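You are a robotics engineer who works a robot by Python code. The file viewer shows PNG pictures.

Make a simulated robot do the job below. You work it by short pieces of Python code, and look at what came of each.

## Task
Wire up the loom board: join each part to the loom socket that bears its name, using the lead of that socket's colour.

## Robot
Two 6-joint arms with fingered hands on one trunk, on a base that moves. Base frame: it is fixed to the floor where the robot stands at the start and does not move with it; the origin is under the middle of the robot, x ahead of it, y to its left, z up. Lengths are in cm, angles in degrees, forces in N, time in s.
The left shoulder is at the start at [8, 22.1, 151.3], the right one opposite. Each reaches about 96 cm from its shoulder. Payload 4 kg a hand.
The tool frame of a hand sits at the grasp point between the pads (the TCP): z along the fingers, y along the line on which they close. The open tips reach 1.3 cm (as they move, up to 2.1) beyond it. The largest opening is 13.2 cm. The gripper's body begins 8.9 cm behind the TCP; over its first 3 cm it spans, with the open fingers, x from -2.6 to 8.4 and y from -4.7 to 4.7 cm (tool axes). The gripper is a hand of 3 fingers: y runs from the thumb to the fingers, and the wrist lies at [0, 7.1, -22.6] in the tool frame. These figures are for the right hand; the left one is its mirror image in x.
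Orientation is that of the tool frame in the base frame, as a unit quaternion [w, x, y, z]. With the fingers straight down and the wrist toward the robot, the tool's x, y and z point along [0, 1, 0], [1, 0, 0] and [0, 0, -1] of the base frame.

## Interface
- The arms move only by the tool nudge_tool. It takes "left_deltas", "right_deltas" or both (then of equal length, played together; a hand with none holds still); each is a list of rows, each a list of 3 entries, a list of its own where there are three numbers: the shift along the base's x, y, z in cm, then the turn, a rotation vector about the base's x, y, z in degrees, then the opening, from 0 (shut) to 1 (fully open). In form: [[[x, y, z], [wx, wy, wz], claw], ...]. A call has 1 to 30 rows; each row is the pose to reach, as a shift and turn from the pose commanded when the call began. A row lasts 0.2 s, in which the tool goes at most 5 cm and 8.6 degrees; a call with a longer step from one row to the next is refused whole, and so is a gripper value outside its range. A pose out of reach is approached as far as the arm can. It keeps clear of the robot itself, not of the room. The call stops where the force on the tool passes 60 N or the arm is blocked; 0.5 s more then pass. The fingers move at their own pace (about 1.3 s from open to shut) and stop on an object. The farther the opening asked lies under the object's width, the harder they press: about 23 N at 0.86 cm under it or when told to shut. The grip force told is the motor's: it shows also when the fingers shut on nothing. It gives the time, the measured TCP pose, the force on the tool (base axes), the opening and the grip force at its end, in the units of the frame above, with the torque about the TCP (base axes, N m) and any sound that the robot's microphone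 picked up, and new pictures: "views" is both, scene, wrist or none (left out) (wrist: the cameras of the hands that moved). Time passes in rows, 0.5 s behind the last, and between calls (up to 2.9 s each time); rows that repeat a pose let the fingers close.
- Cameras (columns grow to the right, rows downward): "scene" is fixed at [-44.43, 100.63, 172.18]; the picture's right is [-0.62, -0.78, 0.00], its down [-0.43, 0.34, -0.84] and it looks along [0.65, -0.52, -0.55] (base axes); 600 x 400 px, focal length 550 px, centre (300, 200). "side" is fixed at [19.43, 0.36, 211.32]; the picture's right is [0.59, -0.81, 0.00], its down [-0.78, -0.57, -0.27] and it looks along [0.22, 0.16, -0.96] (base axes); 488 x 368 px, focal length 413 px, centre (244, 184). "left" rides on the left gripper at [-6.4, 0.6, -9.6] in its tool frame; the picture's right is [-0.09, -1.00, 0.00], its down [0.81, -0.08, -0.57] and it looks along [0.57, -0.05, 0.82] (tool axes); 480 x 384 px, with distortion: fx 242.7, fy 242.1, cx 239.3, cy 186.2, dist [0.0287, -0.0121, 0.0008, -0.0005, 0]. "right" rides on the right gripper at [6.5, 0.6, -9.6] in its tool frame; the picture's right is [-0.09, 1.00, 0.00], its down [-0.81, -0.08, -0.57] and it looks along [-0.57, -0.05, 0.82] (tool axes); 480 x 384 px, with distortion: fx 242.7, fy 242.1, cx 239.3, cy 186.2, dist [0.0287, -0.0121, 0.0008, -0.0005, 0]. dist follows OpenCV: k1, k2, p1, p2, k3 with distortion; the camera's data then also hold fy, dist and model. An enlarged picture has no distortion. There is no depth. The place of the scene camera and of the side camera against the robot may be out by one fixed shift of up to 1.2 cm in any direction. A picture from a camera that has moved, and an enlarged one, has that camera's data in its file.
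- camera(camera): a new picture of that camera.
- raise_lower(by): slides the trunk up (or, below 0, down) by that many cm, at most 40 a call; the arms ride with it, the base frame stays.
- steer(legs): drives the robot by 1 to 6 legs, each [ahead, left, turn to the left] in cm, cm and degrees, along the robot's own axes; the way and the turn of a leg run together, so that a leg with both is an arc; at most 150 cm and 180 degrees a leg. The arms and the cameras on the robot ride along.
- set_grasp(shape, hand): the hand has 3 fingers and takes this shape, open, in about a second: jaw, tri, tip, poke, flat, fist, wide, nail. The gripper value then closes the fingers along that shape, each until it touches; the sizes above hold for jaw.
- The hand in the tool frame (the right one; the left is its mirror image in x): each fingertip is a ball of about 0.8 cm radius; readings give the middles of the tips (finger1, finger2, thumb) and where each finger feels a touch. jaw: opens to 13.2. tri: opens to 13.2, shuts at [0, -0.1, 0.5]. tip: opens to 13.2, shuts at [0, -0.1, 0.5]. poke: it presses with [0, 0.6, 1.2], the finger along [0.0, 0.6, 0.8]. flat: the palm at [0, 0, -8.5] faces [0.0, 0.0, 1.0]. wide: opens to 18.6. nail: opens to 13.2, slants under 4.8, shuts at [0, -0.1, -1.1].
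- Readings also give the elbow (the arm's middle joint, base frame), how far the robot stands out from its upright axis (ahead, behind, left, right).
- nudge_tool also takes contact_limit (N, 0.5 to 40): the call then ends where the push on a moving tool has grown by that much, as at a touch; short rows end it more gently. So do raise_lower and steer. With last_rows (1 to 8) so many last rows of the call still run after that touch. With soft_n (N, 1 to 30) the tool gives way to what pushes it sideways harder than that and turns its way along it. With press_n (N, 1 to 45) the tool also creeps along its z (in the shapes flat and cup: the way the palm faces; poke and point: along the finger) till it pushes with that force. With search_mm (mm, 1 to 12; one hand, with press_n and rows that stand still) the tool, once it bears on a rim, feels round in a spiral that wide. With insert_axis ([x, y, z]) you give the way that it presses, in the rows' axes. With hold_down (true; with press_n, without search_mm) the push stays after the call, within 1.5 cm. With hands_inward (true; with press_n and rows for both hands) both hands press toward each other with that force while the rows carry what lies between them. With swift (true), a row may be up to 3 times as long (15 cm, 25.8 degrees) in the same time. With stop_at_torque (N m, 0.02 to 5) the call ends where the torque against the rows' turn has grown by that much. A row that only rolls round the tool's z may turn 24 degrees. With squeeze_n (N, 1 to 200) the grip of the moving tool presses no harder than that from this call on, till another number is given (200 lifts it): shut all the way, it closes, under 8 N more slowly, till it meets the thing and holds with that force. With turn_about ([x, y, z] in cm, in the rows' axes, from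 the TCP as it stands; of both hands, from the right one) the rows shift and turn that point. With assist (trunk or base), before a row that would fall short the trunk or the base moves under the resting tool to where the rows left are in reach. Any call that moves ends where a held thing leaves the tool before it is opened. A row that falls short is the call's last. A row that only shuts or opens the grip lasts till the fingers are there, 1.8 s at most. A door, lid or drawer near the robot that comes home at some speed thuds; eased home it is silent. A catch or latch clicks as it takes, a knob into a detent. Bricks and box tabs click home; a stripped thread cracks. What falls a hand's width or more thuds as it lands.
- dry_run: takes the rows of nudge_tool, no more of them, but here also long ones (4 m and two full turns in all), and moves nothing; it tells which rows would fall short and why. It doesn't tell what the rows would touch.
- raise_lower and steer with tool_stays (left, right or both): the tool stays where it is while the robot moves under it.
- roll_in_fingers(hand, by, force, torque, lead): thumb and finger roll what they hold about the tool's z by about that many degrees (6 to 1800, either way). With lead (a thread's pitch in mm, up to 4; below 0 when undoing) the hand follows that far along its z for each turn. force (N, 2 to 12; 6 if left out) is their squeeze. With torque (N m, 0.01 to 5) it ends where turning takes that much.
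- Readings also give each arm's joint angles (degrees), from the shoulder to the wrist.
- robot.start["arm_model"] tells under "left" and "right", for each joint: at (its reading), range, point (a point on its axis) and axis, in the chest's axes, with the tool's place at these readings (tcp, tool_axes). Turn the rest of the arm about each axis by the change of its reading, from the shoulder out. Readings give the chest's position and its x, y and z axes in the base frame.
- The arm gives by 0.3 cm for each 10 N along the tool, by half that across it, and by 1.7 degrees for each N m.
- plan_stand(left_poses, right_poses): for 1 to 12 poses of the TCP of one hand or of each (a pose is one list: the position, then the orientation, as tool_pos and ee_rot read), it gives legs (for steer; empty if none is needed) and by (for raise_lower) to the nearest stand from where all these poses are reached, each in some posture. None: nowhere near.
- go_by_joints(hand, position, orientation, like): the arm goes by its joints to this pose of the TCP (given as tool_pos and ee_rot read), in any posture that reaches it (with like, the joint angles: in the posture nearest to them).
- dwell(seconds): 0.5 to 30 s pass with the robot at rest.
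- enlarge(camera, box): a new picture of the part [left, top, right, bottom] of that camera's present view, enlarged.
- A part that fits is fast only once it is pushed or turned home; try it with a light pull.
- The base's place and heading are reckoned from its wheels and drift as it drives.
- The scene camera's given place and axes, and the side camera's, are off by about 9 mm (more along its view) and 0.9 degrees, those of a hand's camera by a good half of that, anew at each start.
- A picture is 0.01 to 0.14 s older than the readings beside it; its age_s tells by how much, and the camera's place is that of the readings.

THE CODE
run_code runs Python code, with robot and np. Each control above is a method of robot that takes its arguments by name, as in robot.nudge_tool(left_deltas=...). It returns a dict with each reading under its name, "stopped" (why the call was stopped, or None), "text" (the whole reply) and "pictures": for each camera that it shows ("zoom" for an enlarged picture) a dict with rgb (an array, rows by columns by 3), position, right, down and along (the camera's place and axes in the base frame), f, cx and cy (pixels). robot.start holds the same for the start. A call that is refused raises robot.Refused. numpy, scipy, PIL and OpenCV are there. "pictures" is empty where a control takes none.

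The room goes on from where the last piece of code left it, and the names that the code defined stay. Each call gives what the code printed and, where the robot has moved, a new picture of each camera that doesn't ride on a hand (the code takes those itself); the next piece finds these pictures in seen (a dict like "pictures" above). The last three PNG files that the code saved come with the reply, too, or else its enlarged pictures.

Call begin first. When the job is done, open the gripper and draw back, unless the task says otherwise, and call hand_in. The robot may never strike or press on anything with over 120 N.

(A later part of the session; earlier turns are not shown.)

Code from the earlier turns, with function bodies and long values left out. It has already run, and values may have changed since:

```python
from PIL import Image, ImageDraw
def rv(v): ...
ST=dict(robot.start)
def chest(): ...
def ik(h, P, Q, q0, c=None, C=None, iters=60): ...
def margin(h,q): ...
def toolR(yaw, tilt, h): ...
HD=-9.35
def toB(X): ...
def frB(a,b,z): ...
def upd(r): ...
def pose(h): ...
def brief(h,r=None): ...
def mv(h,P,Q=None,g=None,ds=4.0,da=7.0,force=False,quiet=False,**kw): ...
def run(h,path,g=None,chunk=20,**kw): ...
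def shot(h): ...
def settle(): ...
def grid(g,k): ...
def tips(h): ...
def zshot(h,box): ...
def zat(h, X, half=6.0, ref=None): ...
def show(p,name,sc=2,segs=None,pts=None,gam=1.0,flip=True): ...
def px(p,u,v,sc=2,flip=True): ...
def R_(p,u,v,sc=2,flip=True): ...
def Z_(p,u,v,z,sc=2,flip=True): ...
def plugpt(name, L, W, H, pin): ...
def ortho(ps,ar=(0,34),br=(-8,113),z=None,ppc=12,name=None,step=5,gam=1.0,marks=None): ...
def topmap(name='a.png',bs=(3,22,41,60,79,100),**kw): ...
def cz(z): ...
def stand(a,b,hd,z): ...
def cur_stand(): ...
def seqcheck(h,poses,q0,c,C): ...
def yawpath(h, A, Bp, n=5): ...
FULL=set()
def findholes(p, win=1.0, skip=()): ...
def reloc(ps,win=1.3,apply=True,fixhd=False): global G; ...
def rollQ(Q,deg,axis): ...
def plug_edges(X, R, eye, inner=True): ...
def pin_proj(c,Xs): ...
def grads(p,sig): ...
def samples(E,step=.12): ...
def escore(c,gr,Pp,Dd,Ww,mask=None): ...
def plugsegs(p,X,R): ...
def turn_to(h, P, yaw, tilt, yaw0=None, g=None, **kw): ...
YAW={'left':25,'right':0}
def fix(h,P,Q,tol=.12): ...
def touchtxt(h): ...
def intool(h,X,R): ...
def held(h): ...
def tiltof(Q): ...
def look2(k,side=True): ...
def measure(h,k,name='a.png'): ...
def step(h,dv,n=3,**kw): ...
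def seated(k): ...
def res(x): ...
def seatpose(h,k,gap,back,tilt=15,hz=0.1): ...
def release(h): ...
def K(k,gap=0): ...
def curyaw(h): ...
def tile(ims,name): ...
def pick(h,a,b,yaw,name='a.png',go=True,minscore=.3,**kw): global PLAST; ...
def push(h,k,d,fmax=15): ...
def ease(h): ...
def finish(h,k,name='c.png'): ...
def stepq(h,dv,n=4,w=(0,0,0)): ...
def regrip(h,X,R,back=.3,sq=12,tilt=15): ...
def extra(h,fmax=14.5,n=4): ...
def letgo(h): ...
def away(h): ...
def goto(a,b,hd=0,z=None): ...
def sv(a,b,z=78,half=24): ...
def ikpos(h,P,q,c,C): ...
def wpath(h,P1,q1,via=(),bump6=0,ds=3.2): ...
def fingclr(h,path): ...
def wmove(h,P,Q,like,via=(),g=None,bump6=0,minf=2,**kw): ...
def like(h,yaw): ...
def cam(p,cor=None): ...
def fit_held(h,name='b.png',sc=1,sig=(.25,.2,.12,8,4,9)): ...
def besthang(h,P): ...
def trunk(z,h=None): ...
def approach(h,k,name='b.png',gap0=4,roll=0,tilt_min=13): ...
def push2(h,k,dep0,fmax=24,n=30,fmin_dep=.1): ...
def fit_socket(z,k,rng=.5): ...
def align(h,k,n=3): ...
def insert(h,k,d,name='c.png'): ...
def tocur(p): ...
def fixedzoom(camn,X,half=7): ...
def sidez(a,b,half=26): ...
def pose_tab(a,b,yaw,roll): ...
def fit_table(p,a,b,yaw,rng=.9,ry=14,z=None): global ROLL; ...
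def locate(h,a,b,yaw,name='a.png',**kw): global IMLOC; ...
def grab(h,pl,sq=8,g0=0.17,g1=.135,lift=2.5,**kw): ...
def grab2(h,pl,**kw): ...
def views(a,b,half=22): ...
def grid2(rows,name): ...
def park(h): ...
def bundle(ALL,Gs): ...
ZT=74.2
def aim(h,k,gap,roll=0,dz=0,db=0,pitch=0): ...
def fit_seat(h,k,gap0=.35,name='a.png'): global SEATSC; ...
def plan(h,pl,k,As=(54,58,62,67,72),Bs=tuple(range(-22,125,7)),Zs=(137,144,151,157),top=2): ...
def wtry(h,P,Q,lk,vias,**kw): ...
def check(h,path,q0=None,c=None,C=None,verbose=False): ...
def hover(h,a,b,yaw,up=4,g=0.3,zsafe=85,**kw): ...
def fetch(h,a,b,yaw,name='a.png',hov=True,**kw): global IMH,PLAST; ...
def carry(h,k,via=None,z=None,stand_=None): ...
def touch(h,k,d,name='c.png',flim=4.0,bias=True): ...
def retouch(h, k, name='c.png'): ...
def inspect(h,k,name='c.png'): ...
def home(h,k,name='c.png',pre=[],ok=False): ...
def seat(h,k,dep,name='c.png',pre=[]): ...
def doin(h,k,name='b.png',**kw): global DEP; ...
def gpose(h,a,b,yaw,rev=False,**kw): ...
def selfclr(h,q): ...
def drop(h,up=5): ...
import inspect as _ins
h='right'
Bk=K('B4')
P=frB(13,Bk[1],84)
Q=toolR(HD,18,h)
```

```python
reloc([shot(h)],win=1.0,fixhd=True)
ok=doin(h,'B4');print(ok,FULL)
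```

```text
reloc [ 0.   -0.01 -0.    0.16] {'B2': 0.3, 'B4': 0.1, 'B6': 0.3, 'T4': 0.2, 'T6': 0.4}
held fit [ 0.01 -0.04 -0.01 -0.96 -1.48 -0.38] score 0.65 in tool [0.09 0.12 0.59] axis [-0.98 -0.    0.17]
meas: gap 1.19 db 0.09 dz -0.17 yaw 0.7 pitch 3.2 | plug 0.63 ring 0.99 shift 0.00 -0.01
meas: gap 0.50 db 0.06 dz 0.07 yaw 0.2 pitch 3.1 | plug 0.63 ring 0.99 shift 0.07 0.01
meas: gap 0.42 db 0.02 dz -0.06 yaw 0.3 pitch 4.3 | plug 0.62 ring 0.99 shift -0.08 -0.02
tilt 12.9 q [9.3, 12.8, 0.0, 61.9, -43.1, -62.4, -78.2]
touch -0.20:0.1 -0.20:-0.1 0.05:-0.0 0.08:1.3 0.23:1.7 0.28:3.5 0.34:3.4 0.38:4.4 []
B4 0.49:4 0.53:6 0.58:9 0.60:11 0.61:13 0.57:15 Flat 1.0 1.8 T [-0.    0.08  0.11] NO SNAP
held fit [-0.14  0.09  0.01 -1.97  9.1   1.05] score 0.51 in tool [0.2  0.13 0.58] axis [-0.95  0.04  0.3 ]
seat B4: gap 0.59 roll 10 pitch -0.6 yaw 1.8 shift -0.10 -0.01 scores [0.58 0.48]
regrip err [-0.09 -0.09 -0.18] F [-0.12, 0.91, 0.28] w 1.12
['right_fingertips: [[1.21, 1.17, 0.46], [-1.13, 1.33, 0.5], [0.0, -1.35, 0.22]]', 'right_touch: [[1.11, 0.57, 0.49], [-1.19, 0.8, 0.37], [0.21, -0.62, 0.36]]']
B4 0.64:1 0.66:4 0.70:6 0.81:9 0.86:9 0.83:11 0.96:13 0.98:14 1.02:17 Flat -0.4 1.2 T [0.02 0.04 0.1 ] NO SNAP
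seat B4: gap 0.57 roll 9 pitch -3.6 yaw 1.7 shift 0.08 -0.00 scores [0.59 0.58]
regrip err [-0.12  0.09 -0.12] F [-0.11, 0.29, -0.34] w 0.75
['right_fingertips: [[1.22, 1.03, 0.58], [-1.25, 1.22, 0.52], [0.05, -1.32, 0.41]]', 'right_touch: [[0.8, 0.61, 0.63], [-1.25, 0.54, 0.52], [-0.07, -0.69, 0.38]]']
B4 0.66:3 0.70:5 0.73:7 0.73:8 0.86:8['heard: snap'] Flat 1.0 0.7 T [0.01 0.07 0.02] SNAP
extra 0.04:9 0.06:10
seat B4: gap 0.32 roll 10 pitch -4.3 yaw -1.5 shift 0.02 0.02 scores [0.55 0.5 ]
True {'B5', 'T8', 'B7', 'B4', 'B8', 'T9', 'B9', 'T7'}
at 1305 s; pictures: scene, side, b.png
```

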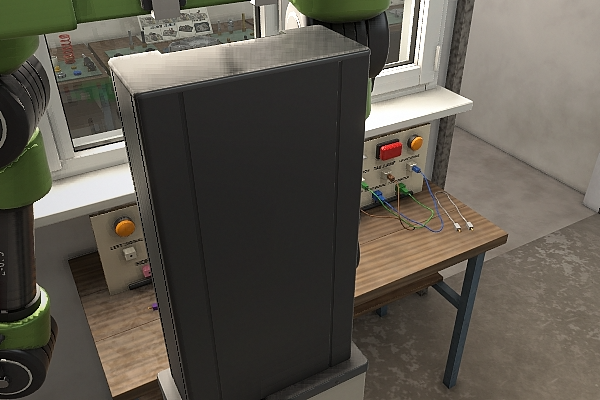

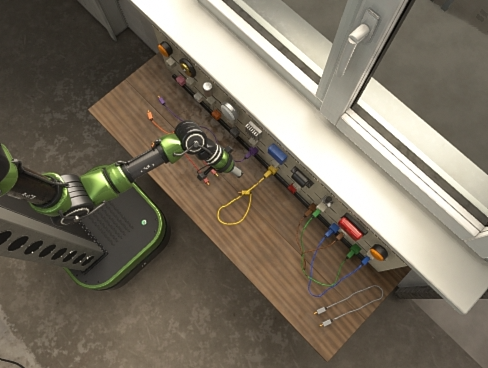

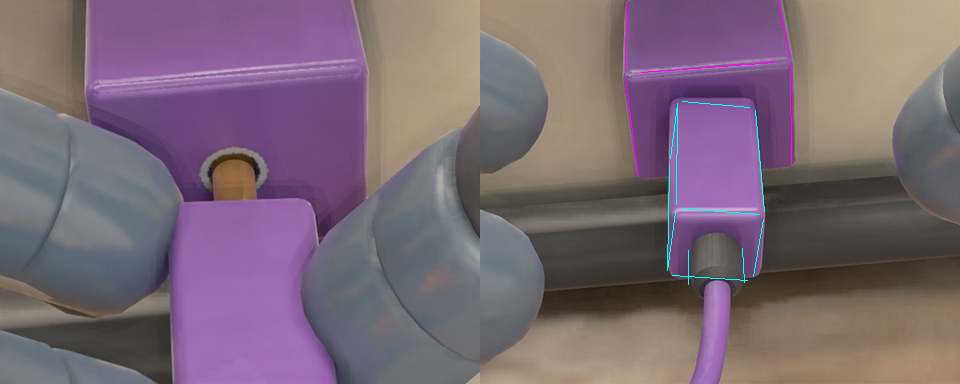

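```python
park(h)
topmap(bs=(60,79,100))
z=sidez(4,53);Image.fromarray(z['rgb']).save('c.png')
```

```text
at 1310 s; pictures: scene, side, a.png, c.png
```

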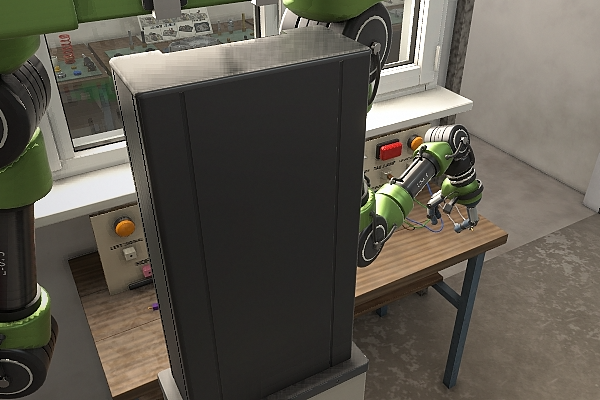

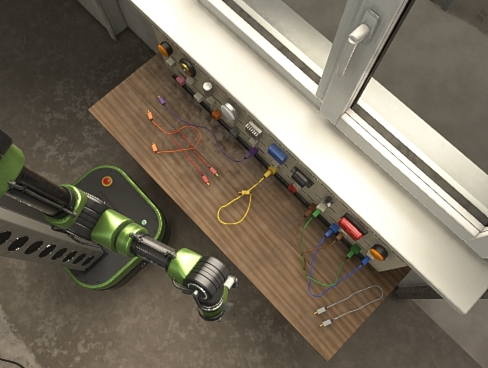

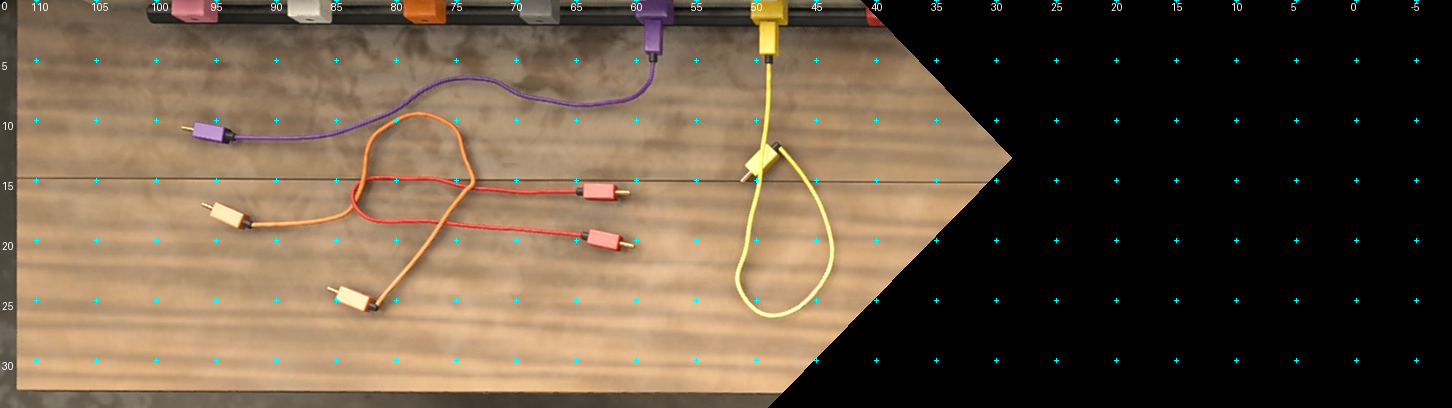

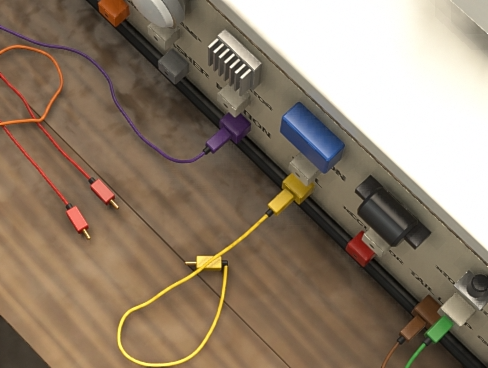

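```python
h='left'
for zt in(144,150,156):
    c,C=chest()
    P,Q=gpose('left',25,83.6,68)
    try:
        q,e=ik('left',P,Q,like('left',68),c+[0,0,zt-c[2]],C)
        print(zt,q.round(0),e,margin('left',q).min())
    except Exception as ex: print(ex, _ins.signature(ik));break
ok=fetch('left',25,83.6,68)
```

```text
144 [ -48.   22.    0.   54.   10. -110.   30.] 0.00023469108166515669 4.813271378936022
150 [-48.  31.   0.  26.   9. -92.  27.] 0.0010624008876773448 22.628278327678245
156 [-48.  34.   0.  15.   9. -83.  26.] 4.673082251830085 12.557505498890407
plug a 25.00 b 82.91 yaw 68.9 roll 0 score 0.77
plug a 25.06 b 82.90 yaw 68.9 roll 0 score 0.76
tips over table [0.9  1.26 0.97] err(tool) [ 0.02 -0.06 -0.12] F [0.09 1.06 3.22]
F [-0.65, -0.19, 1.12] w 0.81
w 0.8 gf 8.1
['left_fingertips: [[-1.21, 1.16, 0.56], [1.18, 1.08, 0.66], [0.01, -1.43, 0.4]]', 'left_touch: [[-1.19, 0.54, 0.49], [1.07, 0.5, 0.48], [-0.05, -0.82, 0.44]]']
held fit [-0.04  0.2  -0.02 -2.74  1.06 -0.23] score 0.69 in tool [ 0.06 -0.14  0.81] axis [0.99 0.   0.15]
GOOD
at 1335 s; pictures: scene, side, a.png
```

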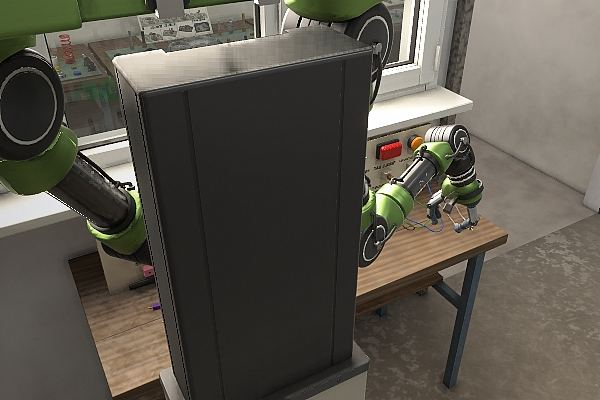

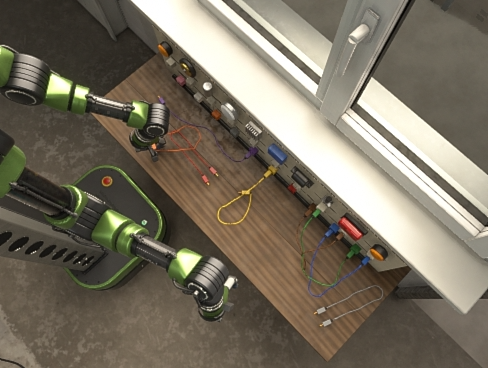

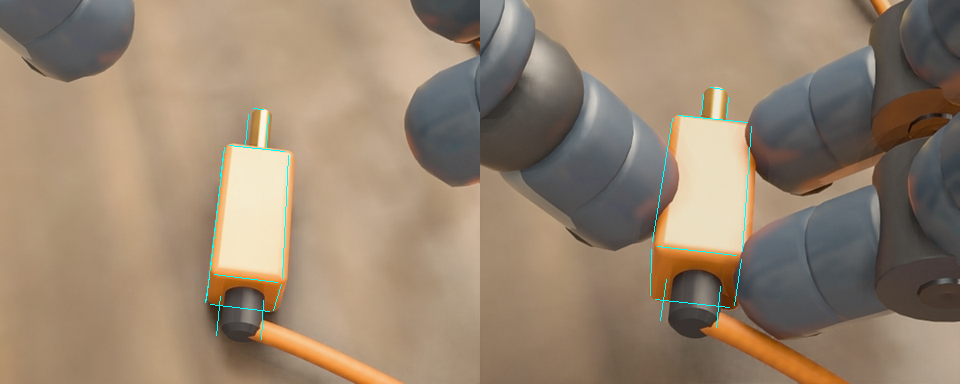

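```python
P,Q=pose('left');mv('left',P+[0,0,8],Q,ds=1.5,force=True,quiet=True)
mv('left',frB(20,88,93),toolR(HD+50,8,'left'),ds=1.5);settle()
mv('left',frB(22,98,92),toolR(HD+30,8,'left'),ds=1.5);settle()
topmap(bs=(60,79,100))
Image.fromarray(zat('left',frB(17,83,ZT),14)['rgb'][::-1,::-1]).save('b.png') if False else None
```

```text
!! left hand out of reach, approached as far as the arm can: row 6 (row 6: joint 5 at its end (1 is at the shoulder); short by 1.2 cm and 0.0 degrees)
check left: err 0.00 margin -20 jump 5 arm 13.6 body 12.5 self 15.2 q [ -42.   21.    0.   73.   -6. -135.    3.]
Traceback (most recent call last):
  File "code136", line 2, in <module>
    mv('left',frB(20,88,93),toolR(HD+50,8,'left'),ds=1.5);settle()
    ~~^^^^^^^^^^^^^^^^^^^^^^^^^^^^^^^^^^^^^^^^^^^^^^^^^^^
  File "code9", line 58, in mv
    if not ck['ok'] and not force: raise RuntimeError('bad path '+str(ck))
                                   ^^^^^^^^^^^^^^^^^^^^^^^^^^^^^^^^^^^^^^^
RuntimeError: bad path {'ok': np.False_, 'err': np.float64(7.276239568931136e-05), 'margin': np.float64(-19.55788438987932), 'arm': np.float64(13.581698387073178), 'body': np.float64(12.451814279577881), 'q': array([ -42.05,   20.87,    0.  ,   73.39,   -6.15, -134.56,    2.68]), 'jump': np.float64(4.503103309942253), 'self': np.float64(15.177344904540023)}
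at 1337 s; pictures: scene, side
```

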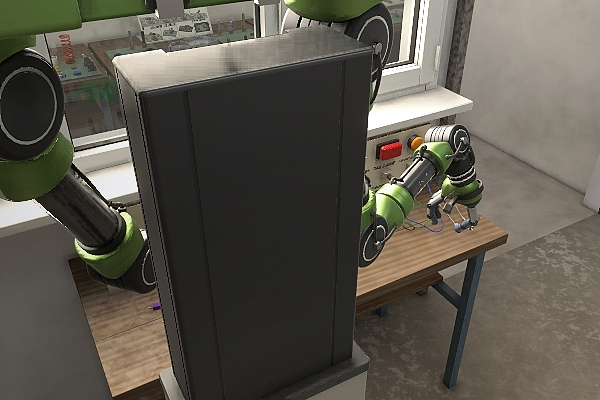

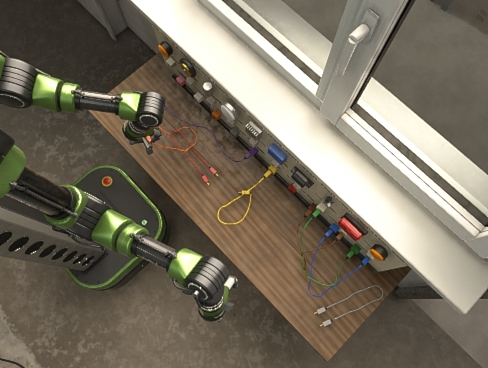

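```python
brief('left');print(ST['left_joint angles'])
Pg=frB(22,99,91)
m,yw,tl,q=besthang('left',Pg)
path,em=wpath('left',Pg,ik('left',Pg,toolR(HD+yw,tl,'left'),q)[0],[frB(21,87,90)],0,2)
print(check('left',path),em,[round(float(x),0) for x in [min(margin('left',ST['left_joint angles']))]])
```

```text
left P [40.6  57.18 84.32] B [25.24 82.87 84.32] F [0.3, 0.2, -0.2] w 0.8 gf 7.6 stop None
[-48.5, 19.9, 0.0, 61.5, 11.3, -115.1, 32.6]
[(40, -30, 50, [-45.0, -26.0, 0.0, 107.0, -61.0, -62.0, -33.0]), (38, -30, 65, [-48.0, -28.0, 0.0, 99.0, -79.0, -58.0, -5.0]), (37, -30, 35, [-42.0, -21.0, 0.0, 110.0, -49.0, -73.0, -56.0])]
{'ok': np.True_, 'err': np.float64(0.0017928241010039634), 'margin': np.float64(1.9307269358421024), 'arm': np.float64(15.720617732968346), 'body': np.float64(14.186304827175235), 'q': array([-45.23, -26.34,   0.  , 106.72, -61.47, -62.07, -33.08]), 'jump': np.float64(7.768627319768143), 'self': np.float64(8.58755555789467)} 0.019277807192612833 [-0.0]
at 1337 s; pictures: none, as the robot has not moved
```

```python
run('left',path);YAW['left']=curyaw('left');settle();brief('left')
topmap(bs=(60,79,100))
Image.fromarray(sidez(18,80,18)['rgb']).resize((976,736),Image.LANCZOS).save('b.png')
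```

```text
left P [46.17 72.55 90.82] B [21.87 98.86 90.82] F [0.2, 0.9, 0.8] w 0.8 gf 8.0 stop None
at 1343 s; pictures: scene, side, a.png, b.png
```

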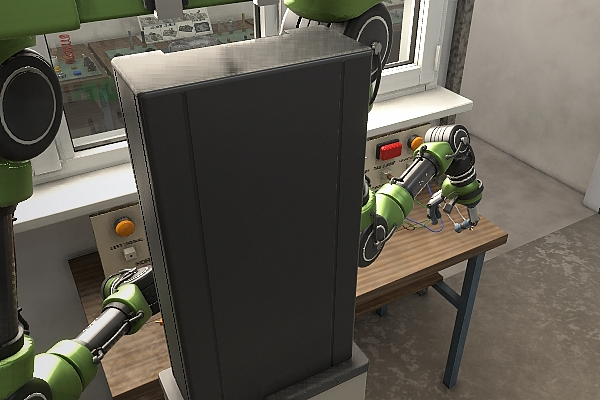

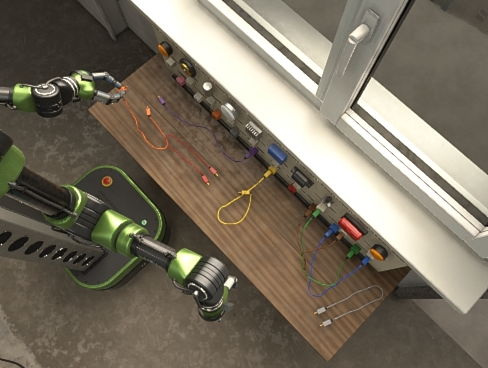

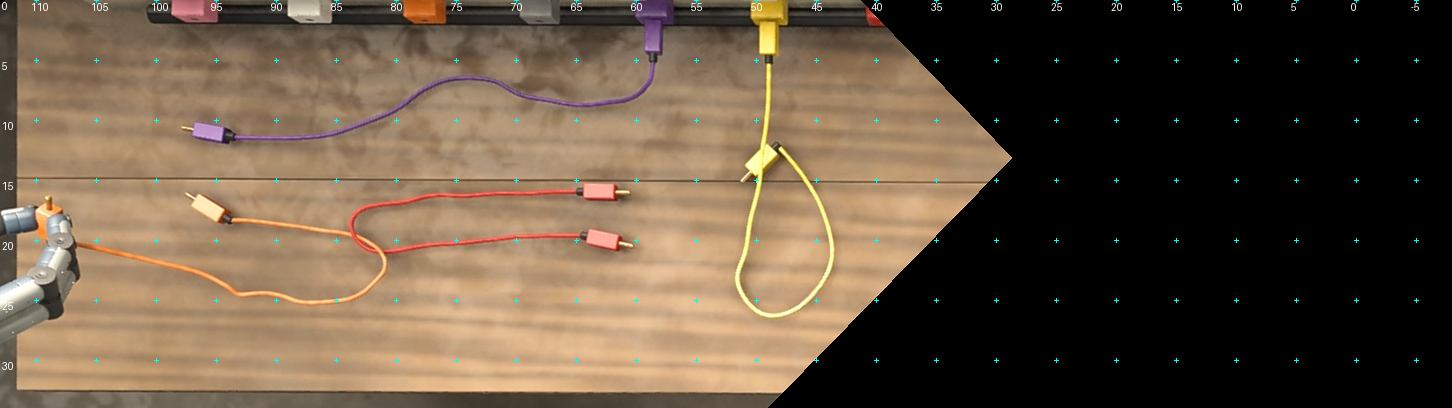

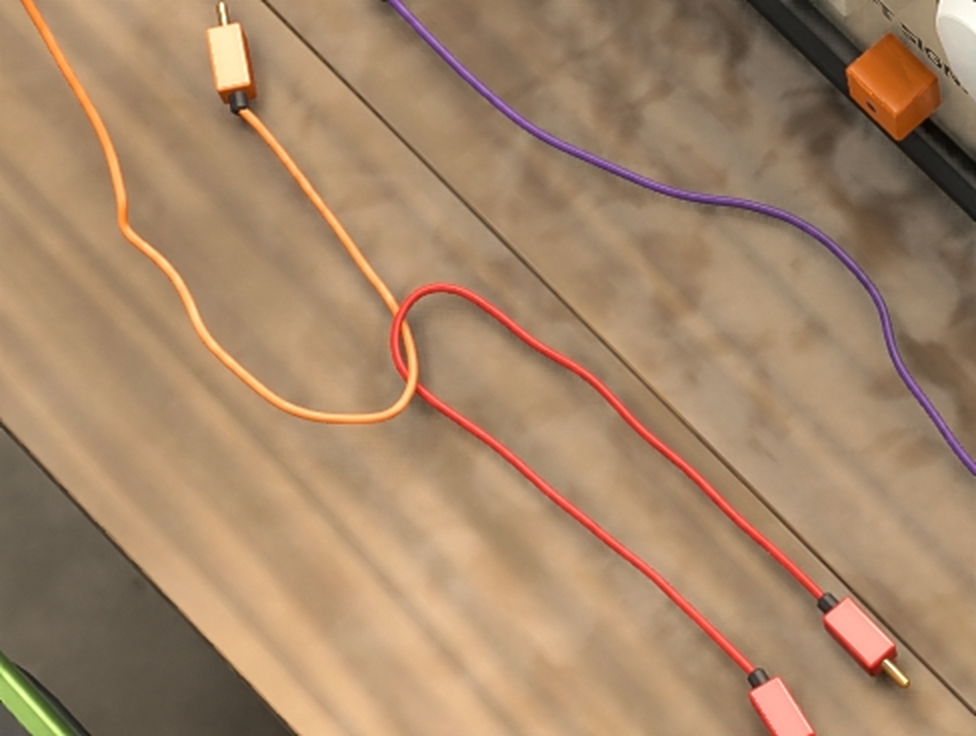

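```python
h='right'
ok=fetch('right',16,62.4,-92)
print(ST['right_joint angles'])
```

```text
plug a 16.15 b 62.64 yaw -90.7 roll 0 score 0.78
plug a 16.14 b 62.46 yaw -91.2 roll 0 score 0.82
tips over table [1.05 1.34 1.  ] err(tool) [ 0.12 -0.04 -0.1 ] F [-0.13 -0.09  0.  ]
F [0.24, 0.04, -0.16] w 1.09
w 1.01 gf 8.0
['right_fingertips: [[1.16, 1.2, 0.51], [-1.22, 1.21, 0.5], [0.0, -1.44, 0.4]]', 'right_touch: [[1.24, 0.59, 0.37], [-1.06, 0.66, 0.49], [-0.05, -0.69, 0.43]]']
held fit [-0.13 -0.09 -0.04  3.8  -0.57 -0.94] score 0.72 in tool [-0.03 -0.09  0.91] axis [-0.99 -0.02  0.13]
GOOD
[7.1, 13.8, 0.0, 58.0, -10.3, -106.2, -3.2]
at 1360 s; pictures: scene, side, a.png
```

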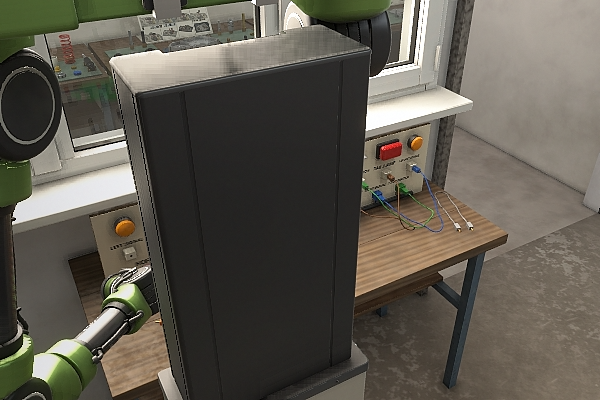

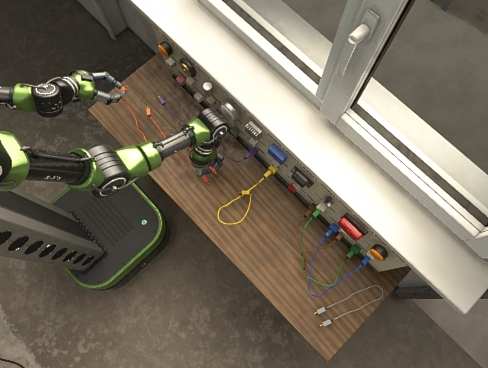

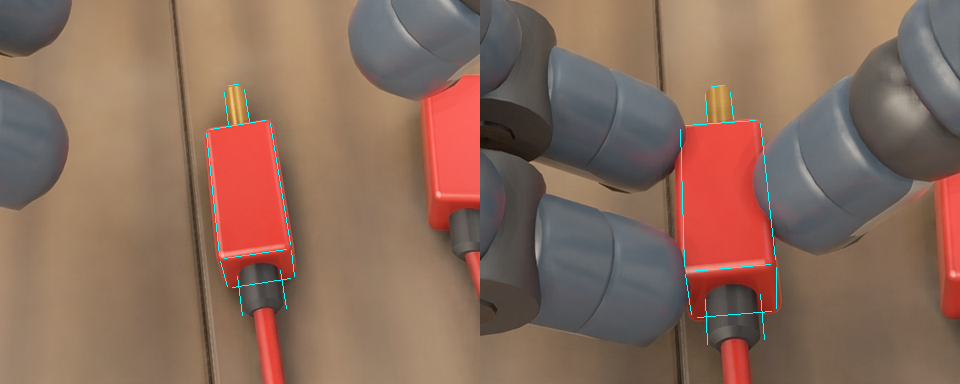

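```python
P,Q=pose('right');mv('right',P+[0,0,3],Q,force=True,quiet=True)
Pg=frB(19,60,86);wtry('right',Pg,toolR(HD,25,'right'),like('right',0),[[]],ds=1.5);settle();brief('right')
P,Q=pose('left')
mv('left',frB(22,104,104),Q,ds=1.0,contact_limit=3);settle()
Image.fromarray(sidez(18,82,34)['rgb']).resize((976,736),Image.LANCZOS).save('b.png')
```

```text
right P [43.62 33.56 86.13] B [18.96 59.9  86.13] F [-0.2, 0.4, 0.0] w 1.01 gf 8.4 stop None
left P [ 46.61  77.68 104.13] B [ 22.15 104.01 104.13] F [-0.3, -0.1, -0.5] w 0.8 gf 7.8 stop None
at 1373 s; pictures: scene, side, b.png
```

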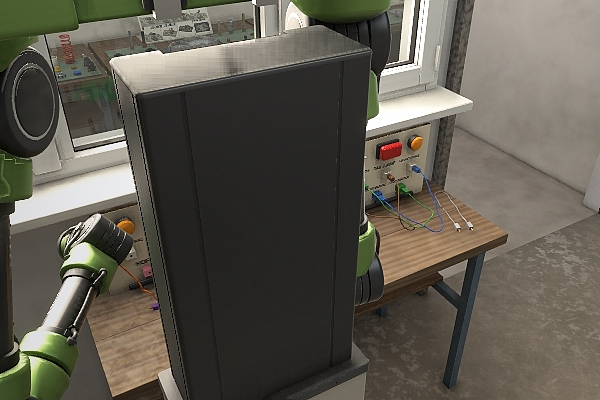

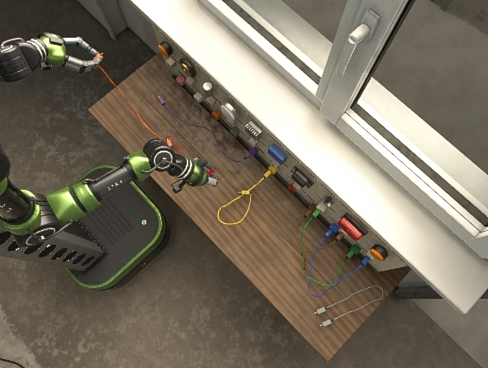

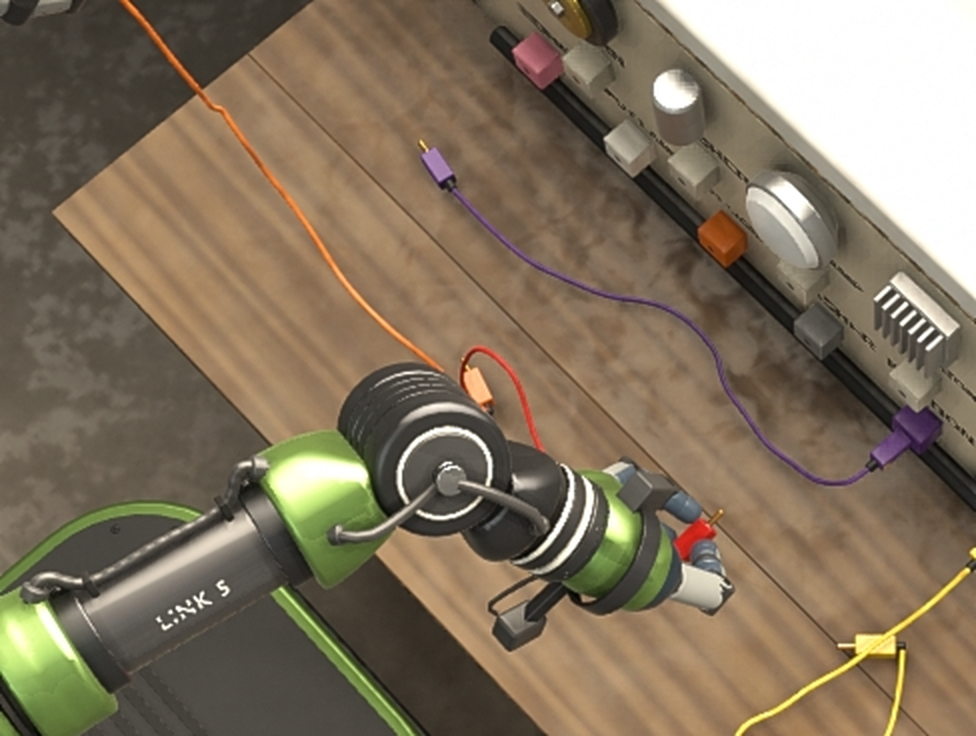

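```python
Pg=frB(22,96,121);m,yw,tl,q=besthang('left',Pg)
wtry('left',Pg,toolR(HD+yw,tl,'left'),q,[[frB(22,100,113)],[]],ds=1.0);settle();brief('left')
Image.fromarray(sidez(18,88,34)['rgb']).resize((976,736),Image.LANCZOS).save('b.png')
```

```text
[(1, -30, 35, [-47.0, 1.0, 0.0, 146.0, -54.0, -114.0, -98.0]), (1, -60, 20, [-36.0, 8.0, 0.0, 145.0, -32.0, -114.0, -130.0]), (0, -30, 65, [-54.0, -23.0, 0.0, 147.0, -61.0, -83.0, -57.0])]
left P [ 45.6   69.6  120.99] B [ 22.02  95.86 120.99] F [0.1, -0.1, -0.6] w 0.8 gf 7.7 stop None
at 1379 s; pictures: scene, side, b.png
```

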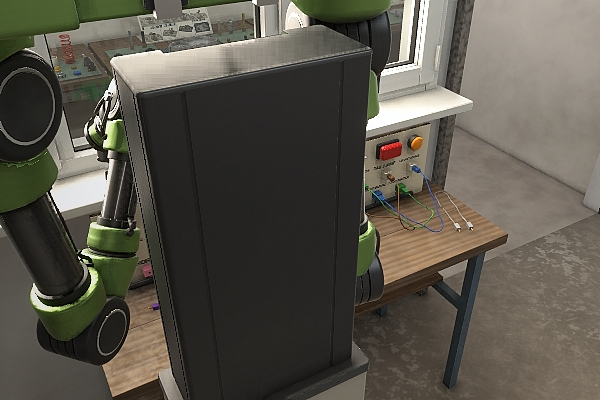

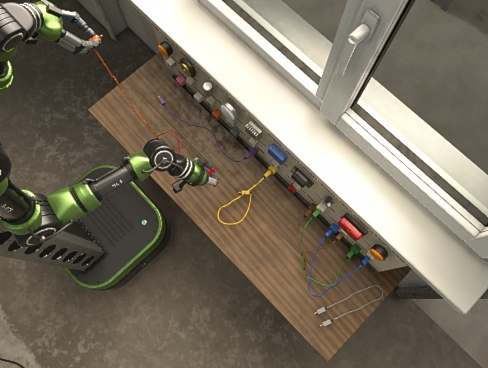

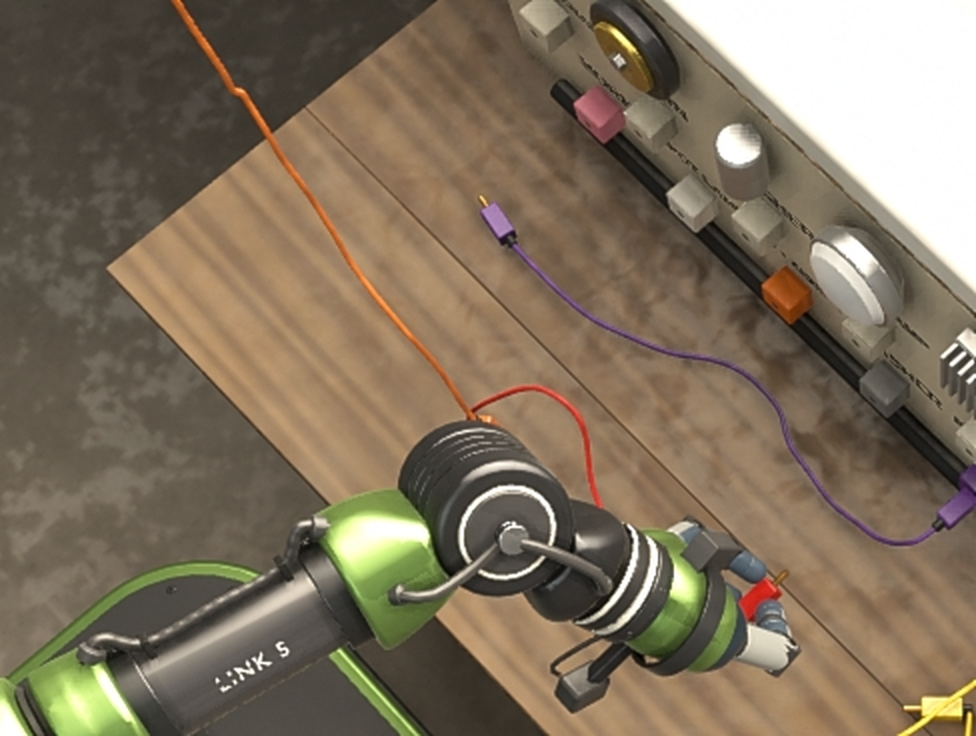

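```python
P,Q=pose('right');mv('right',frB(19,52,86),Q,ds=.8,contact_limit=3);settle()
Image.fromarray(sidez(20,86,22)['rgb']).resize((976,736),Image.LANCZOS).save('b.png')
```

```text
right P [42.67 25.67 85.95] B [18.8  51.95 85.95] F [-0.4, 0.7, -0.1] w 0.91 gf 7.8 stop None
at 1384 s; pictures: scene, side, b.png
```

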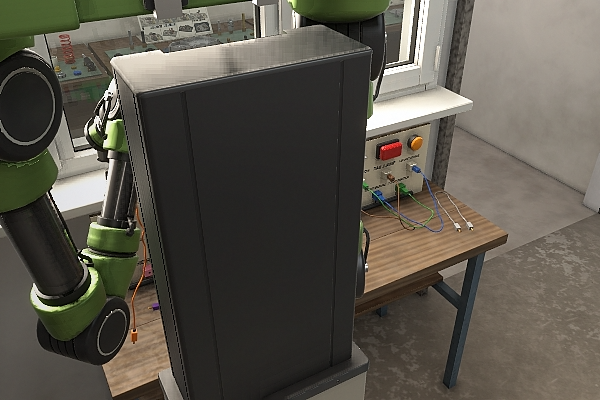

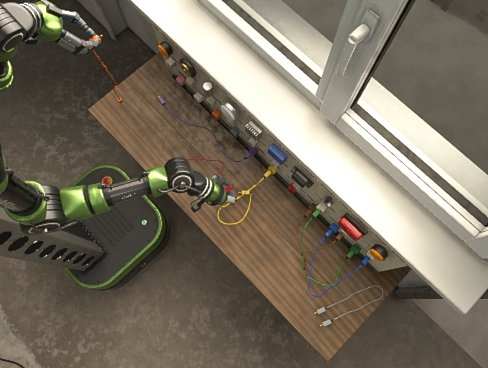

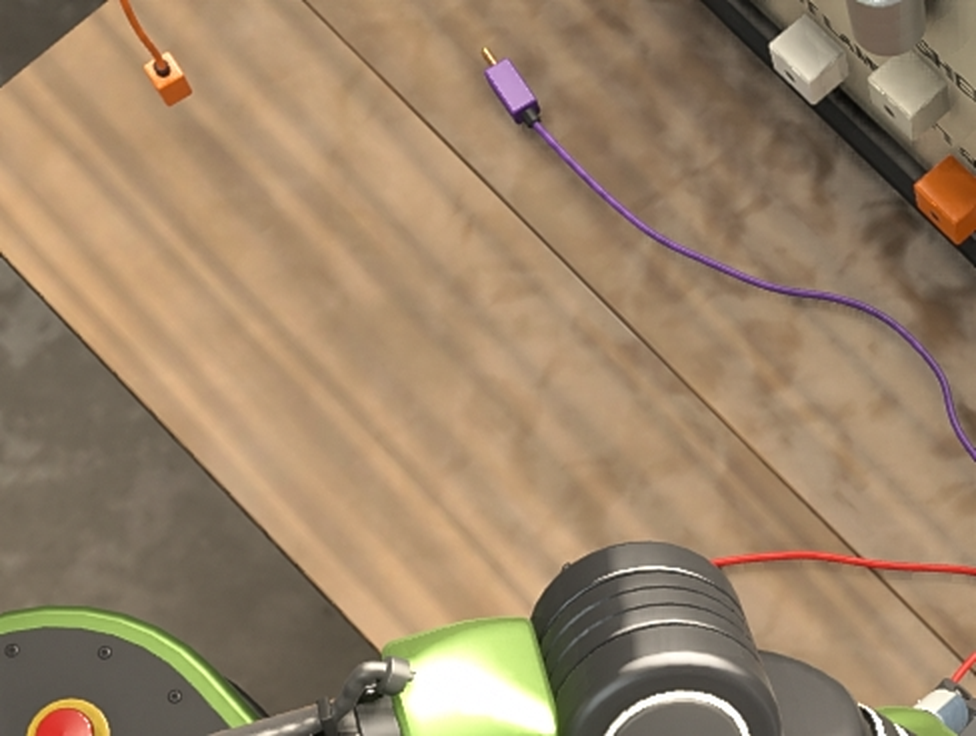

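```python
Pg=frB(17,56,122);m,yw,tl,q=besthang('right',Pg)
wtry('right',Pg,toolR(HD+yw,tl,'right'),q,[[frB(19,58,100)],[frB(16,56,100)],[]],ds=2.0);settle();brief('right')
for bb in (70,74,78,84):
    for aa in(16,20): print(aa,bb,end=' ');besthang('left',frB(aa,bb,119))
topmap(bs=(22,41,60,79,100))
```

```text
[(17, 60, 65, [54.0, 6.0, 0.0, 123.0, 64.0, -88.0, -155.0]), (17, 60, 50, [49.0, 9.0, 0.0, 129.0, 50.0, -95.0, -155.0]), (12, 60, 35, [42.0, 13.0, 0.0, 133.0, 36.0, -103.0, -158.0])]
right P [ 45.08  29.64 122.01] B [ 16.97  56.22 122.01] F [-0.1, 0.6, -0.6] w 1.02 gf 7.6 stop None
16 70 [(32, -60, 50, [-55.0, 14.0, 0.0, 115.0, -37.0, -80.0, -86.0]), (30, -60, 65, [-54.0, 6.0, 0.0, 117.0, -40.0, -63.0, -71.0]), (24, -30, 65, [-67.0, 15.0, 0.0, 105.0, -69.0, -91.0, -48.0])]
20 70 [(28, -60, 50, [-59.0, 11.0, 0.0, 119.0, -40.0, -83.0, -84.0]), (26, -60, 65, [-59.0, 3.0, 0.0, 121.0, -44.0, -66.0, -68.0]), (20, -30, 65, [-72.0, 13.0, 0.0, 108.0, -71.0, -95.0, -47.0])]
16 74 [(26, -60, 50, [-51.0, 10.0, 0.0, 121.0, -34.0, -79.0, -89.0]), (25, -30, 65, [-65.0, 10.0, 0.0, 112.0, -68.0, -90.0, -50.0]), (25, -60, 65, [-50.0, 1.0, 0.0, 122.0, -37.0, -62.0, -75.0])]
20 74 [(21, -60, 65, [-56.0, -2.0, 0.0, 126.0, -41.0, -65.0, -71.0]), (21, -60, 50, [-56.0, 7.0, 0.0, 126.0, -38.0, -82.0, -87.0]), (20, -30, 65, [-70.0, 8.0, 0.0, 115.0, -70.0, -95.0, -49.0])]
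16 78 [(26, -30, 65, [-62.0, 5.0, 0.0, 118.0, -66.0, -89.0, -52.0]), (20, -60, 65, [-46.0, -3.0, 0.0, 127.0, -32.0, -60.0, -79.0]), (20, -60, 50, [-47.0, 6.0, 0.0, 127.0, -31.0, -79.0, -93.0])]
20 78 [(22, -30, 65, [-68.0, 2.0, 0.0, 121.0, -69.0, -93.0, -51.0]), (17, -60, 35, [-53.0, 12.0, 0.0, 127.0, -36.0, -98.0, -102.0]), (16, -60, 65, [-52.0, -7.0, 0.0, 131.0, -37.0, -63.0, -74.0])]
16 84 [(20, -30, 65, [-57.0, -3.0, 0.0, 127.0, -63.0, -85.0, -55.0]), (17, -30, 50, [-55.0, 6.0, 0.0, 127.0, -57.0, -98.0, -73.0]), (17, -60, 35, [-42.0, 10.0, 0.0, 130.0, -29.0, -95.0, -109.0])]
20 84 [(17, -30, 65, [-64.0, -6.0, 0.0, 130.0, -67.0, -90.0, -53.0]), (13, -30, 50, [-61.0, 3.0, 0.0, 130.0, -61.0, -102.0, -71.0]), (12, -60, 35, [-47.0, 6.0, 0.0, 135.0, -32.0, -97.0, -107.0])]
at 1393 s; pictures: scene, side, a.png
```

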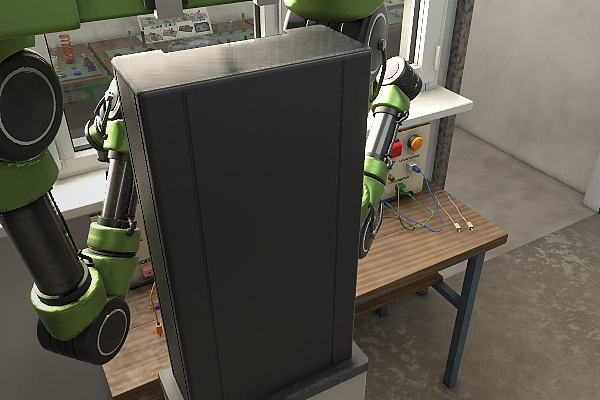

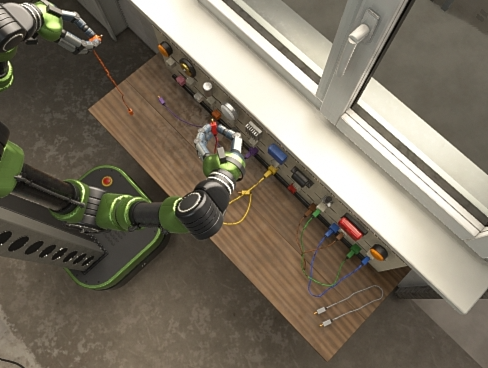

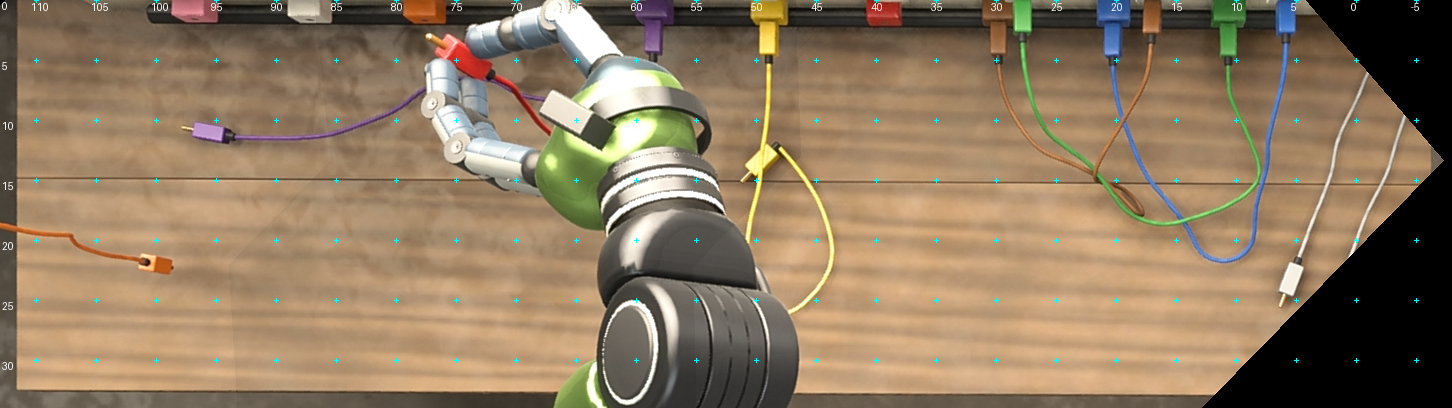

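```python
Pg=frB(18,33,123);m,yw,tl,q=besthang('right',Pg)
wtry('right',Pg,toolR(HD+yw,tl,'right'),q,[[]],ds=1.5);settle();brief('right')
Pg=frB(19,70,121);m,yw,tl,q=besthang('left',Pg)
wtry('left',Pg,toolR(HD+yw,tl,'left'),q,[[frB(17,88,121)],[]],ds=1.0);upd(robot.dwell(seconds=4));brief('left')
for yw in(0,30,45,60):
    P,Q=gpose('left',21,106,yw);q,e=ik('left',P+[0,0,1],Q,like('left',yw));print(yw,q.round(0),round(e,2),margin('left',q).min().round(0))
topmap(bs=(41,60,79,100))
```

```text
[(22, 0, 35, [52.0, 20.0, 0.0, 124.0, -3.0, -93.0, -131.0]), (21, 30, 65, [69.0, 18.0, 0.0, 108.0, 54.0, -77.0, -151.0]), (21, 30, 50, [65.0, 22.0, 0.0, 112.0, 40.0, -85.0, -151.0])]
right P [ 40.76   6.75 123.06] B [ 18.06  32.95 123.06] F [0.8, -0.2, 0.0] w 1.02 gf 7.8 stop None
[(27, -60, 50, [-58.0, 14.0, 0.0, 120.0, -39.0, -85.0, -87.0]), (25, -60, 65, [-58.0, 5.0, 0.0, 122.0, -42.0, -68.0, -72.0]), (20, -30, 65, [-70.0, 15.0, 0.0, 109.0, -71.0, -95.0, -50.0])]
left P [ 45.08  43.59 120.77] B [ 18.91  70.03 120.77] F [0.3, -0.4, -0.5] w 0.74 gf 7.9 stop None
0 [-25.  -3.   0.  77. -34. -86. -55.] 0.0 29.0
30 [-25.   2.   0.  72. -25. -99. -30.] 0.01 16.0
45 [ -24.    4.    0.   69.  -18. -104.  -17.] 0.0 11.0
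60 [ -22.    6.    0.   67.  -11. -107.   -4.] 0.0 8.0
at 1409 s; pictures: scene, side, a.png
```

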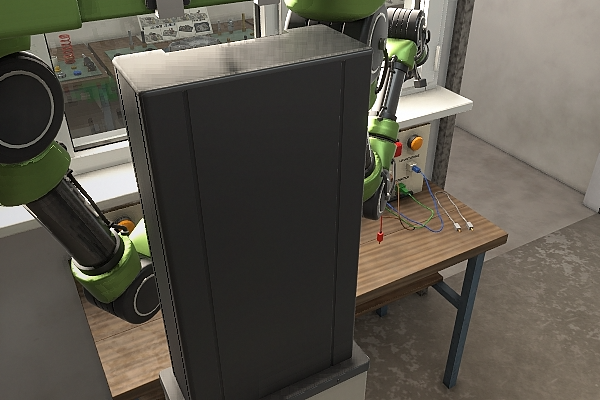

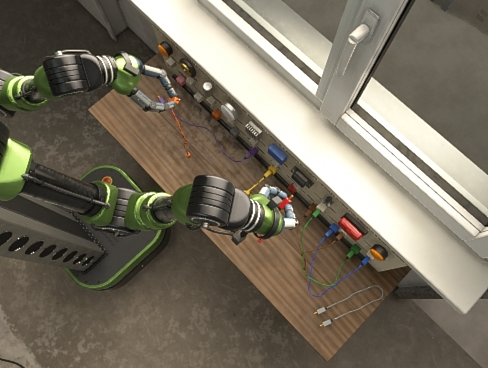

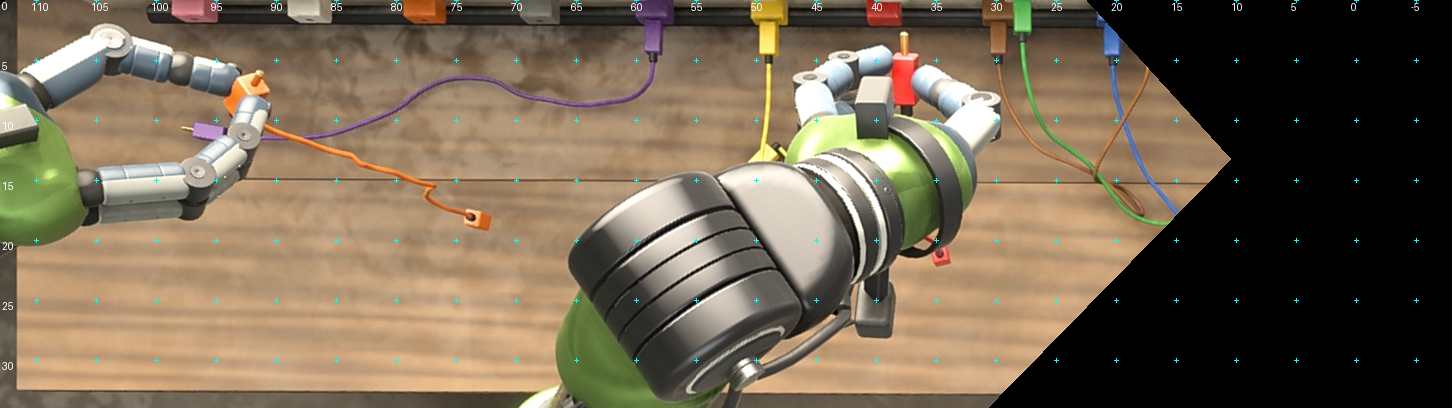

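```python
P,Q=gpose('left',22,105,30,tilt=8,roll=5,back=.05,low=.88)
wtry('left',P+[0,0,3],Q,like('left',30),[[frB(21,74,114),frB(22,90,96)],[frB(19,76,112),frB(19,90,95)],[]],ds=1.6,minf=1);settle()
mv('left',P+[0,0,.25],Q,ds=.5,contact_limit=4,force=True);drop('left')
park('left')
topmap(bs=(22,41,60,79,100))
```

```text
left P [46.66 78.54 75.84] B [ 22.22 104.86  75.84] F [0.0, -0.1, -0.5] w 0.77 gf 8.0 stop None
at 1430 s; pictures: scene, side, a.png
```

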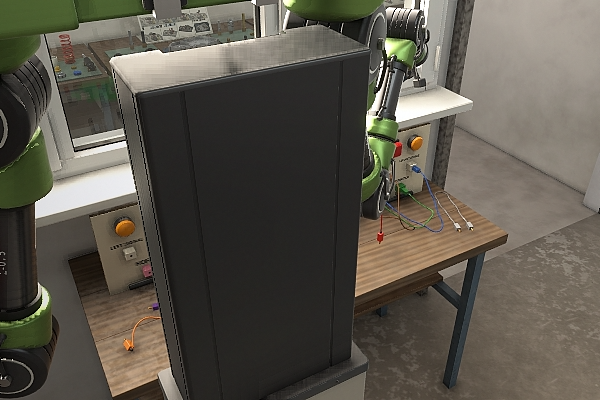

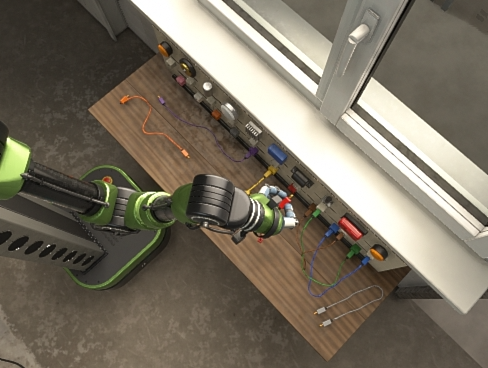

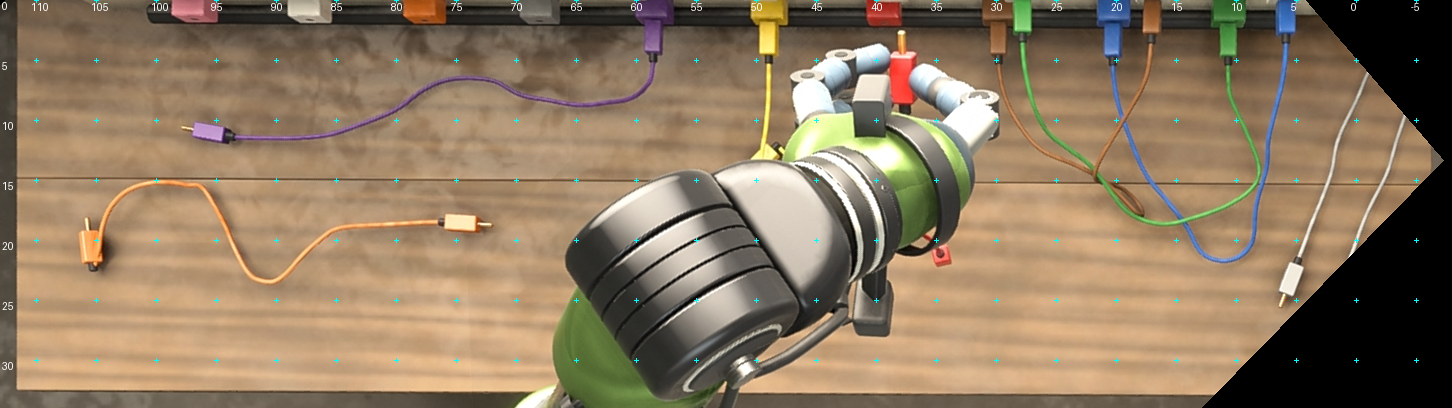

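```python
h='right'
x,y,th=ST['robot x, y, heading'];T=frB(63,60,0);d=rv([0,0,th]).T@(T-np.array([x,y,0]));print(d)
# does the arm keep the pose from there?
c,C=chest();P,Q=pose(h)
for f in(.3,.6,1):
    q,e=ik(h,P,Q,ST[h+'_joint angles'],c+f*(T-np.array([x,y,0])),C);print(f,q.round(0),round(e,2),margin(h,q).min().round(0),round(selfclr(h,q),1))
```

```text
[ -0.56 -33.89   0.  ]
0.3 [  41.   12.    0.  137.  -12.  -99. -126.] 0.0 10.0 20.0
0.6 [  24.    6.    0.  146.  -25. -104. -119.] 0.02 1.0 15.7
1 [  -6.    3.    0.  150.  -48. -113. -107.] 0.0 -3.0 12.9
at 1430 s; pictures: none, as the robot has not moved
```

```python
goto(62.5,74.5,0,None)
Pg=frB(24,18,122);P,Q=pose(h);print(toB(P))
wtry(h,Pg,Q,ST[h+'_joint angles'],[[]],ds=.8);upd(robot.dwell(seconds=6));brief(h)
topmap(bs=(3,22,41,60))
```

```text
stand [ 62.4  74.   -0.3 150.2]
[ 18.11  13.86 122.87]
right P [ 32.67  -6.82 122.15] B [ 24.18  18.39 122.15] F [-1.1, -0.6, -0.6] w 1.09 gf 7.9 stop None
at 1441 s; pictures: scene, side, a.png
```

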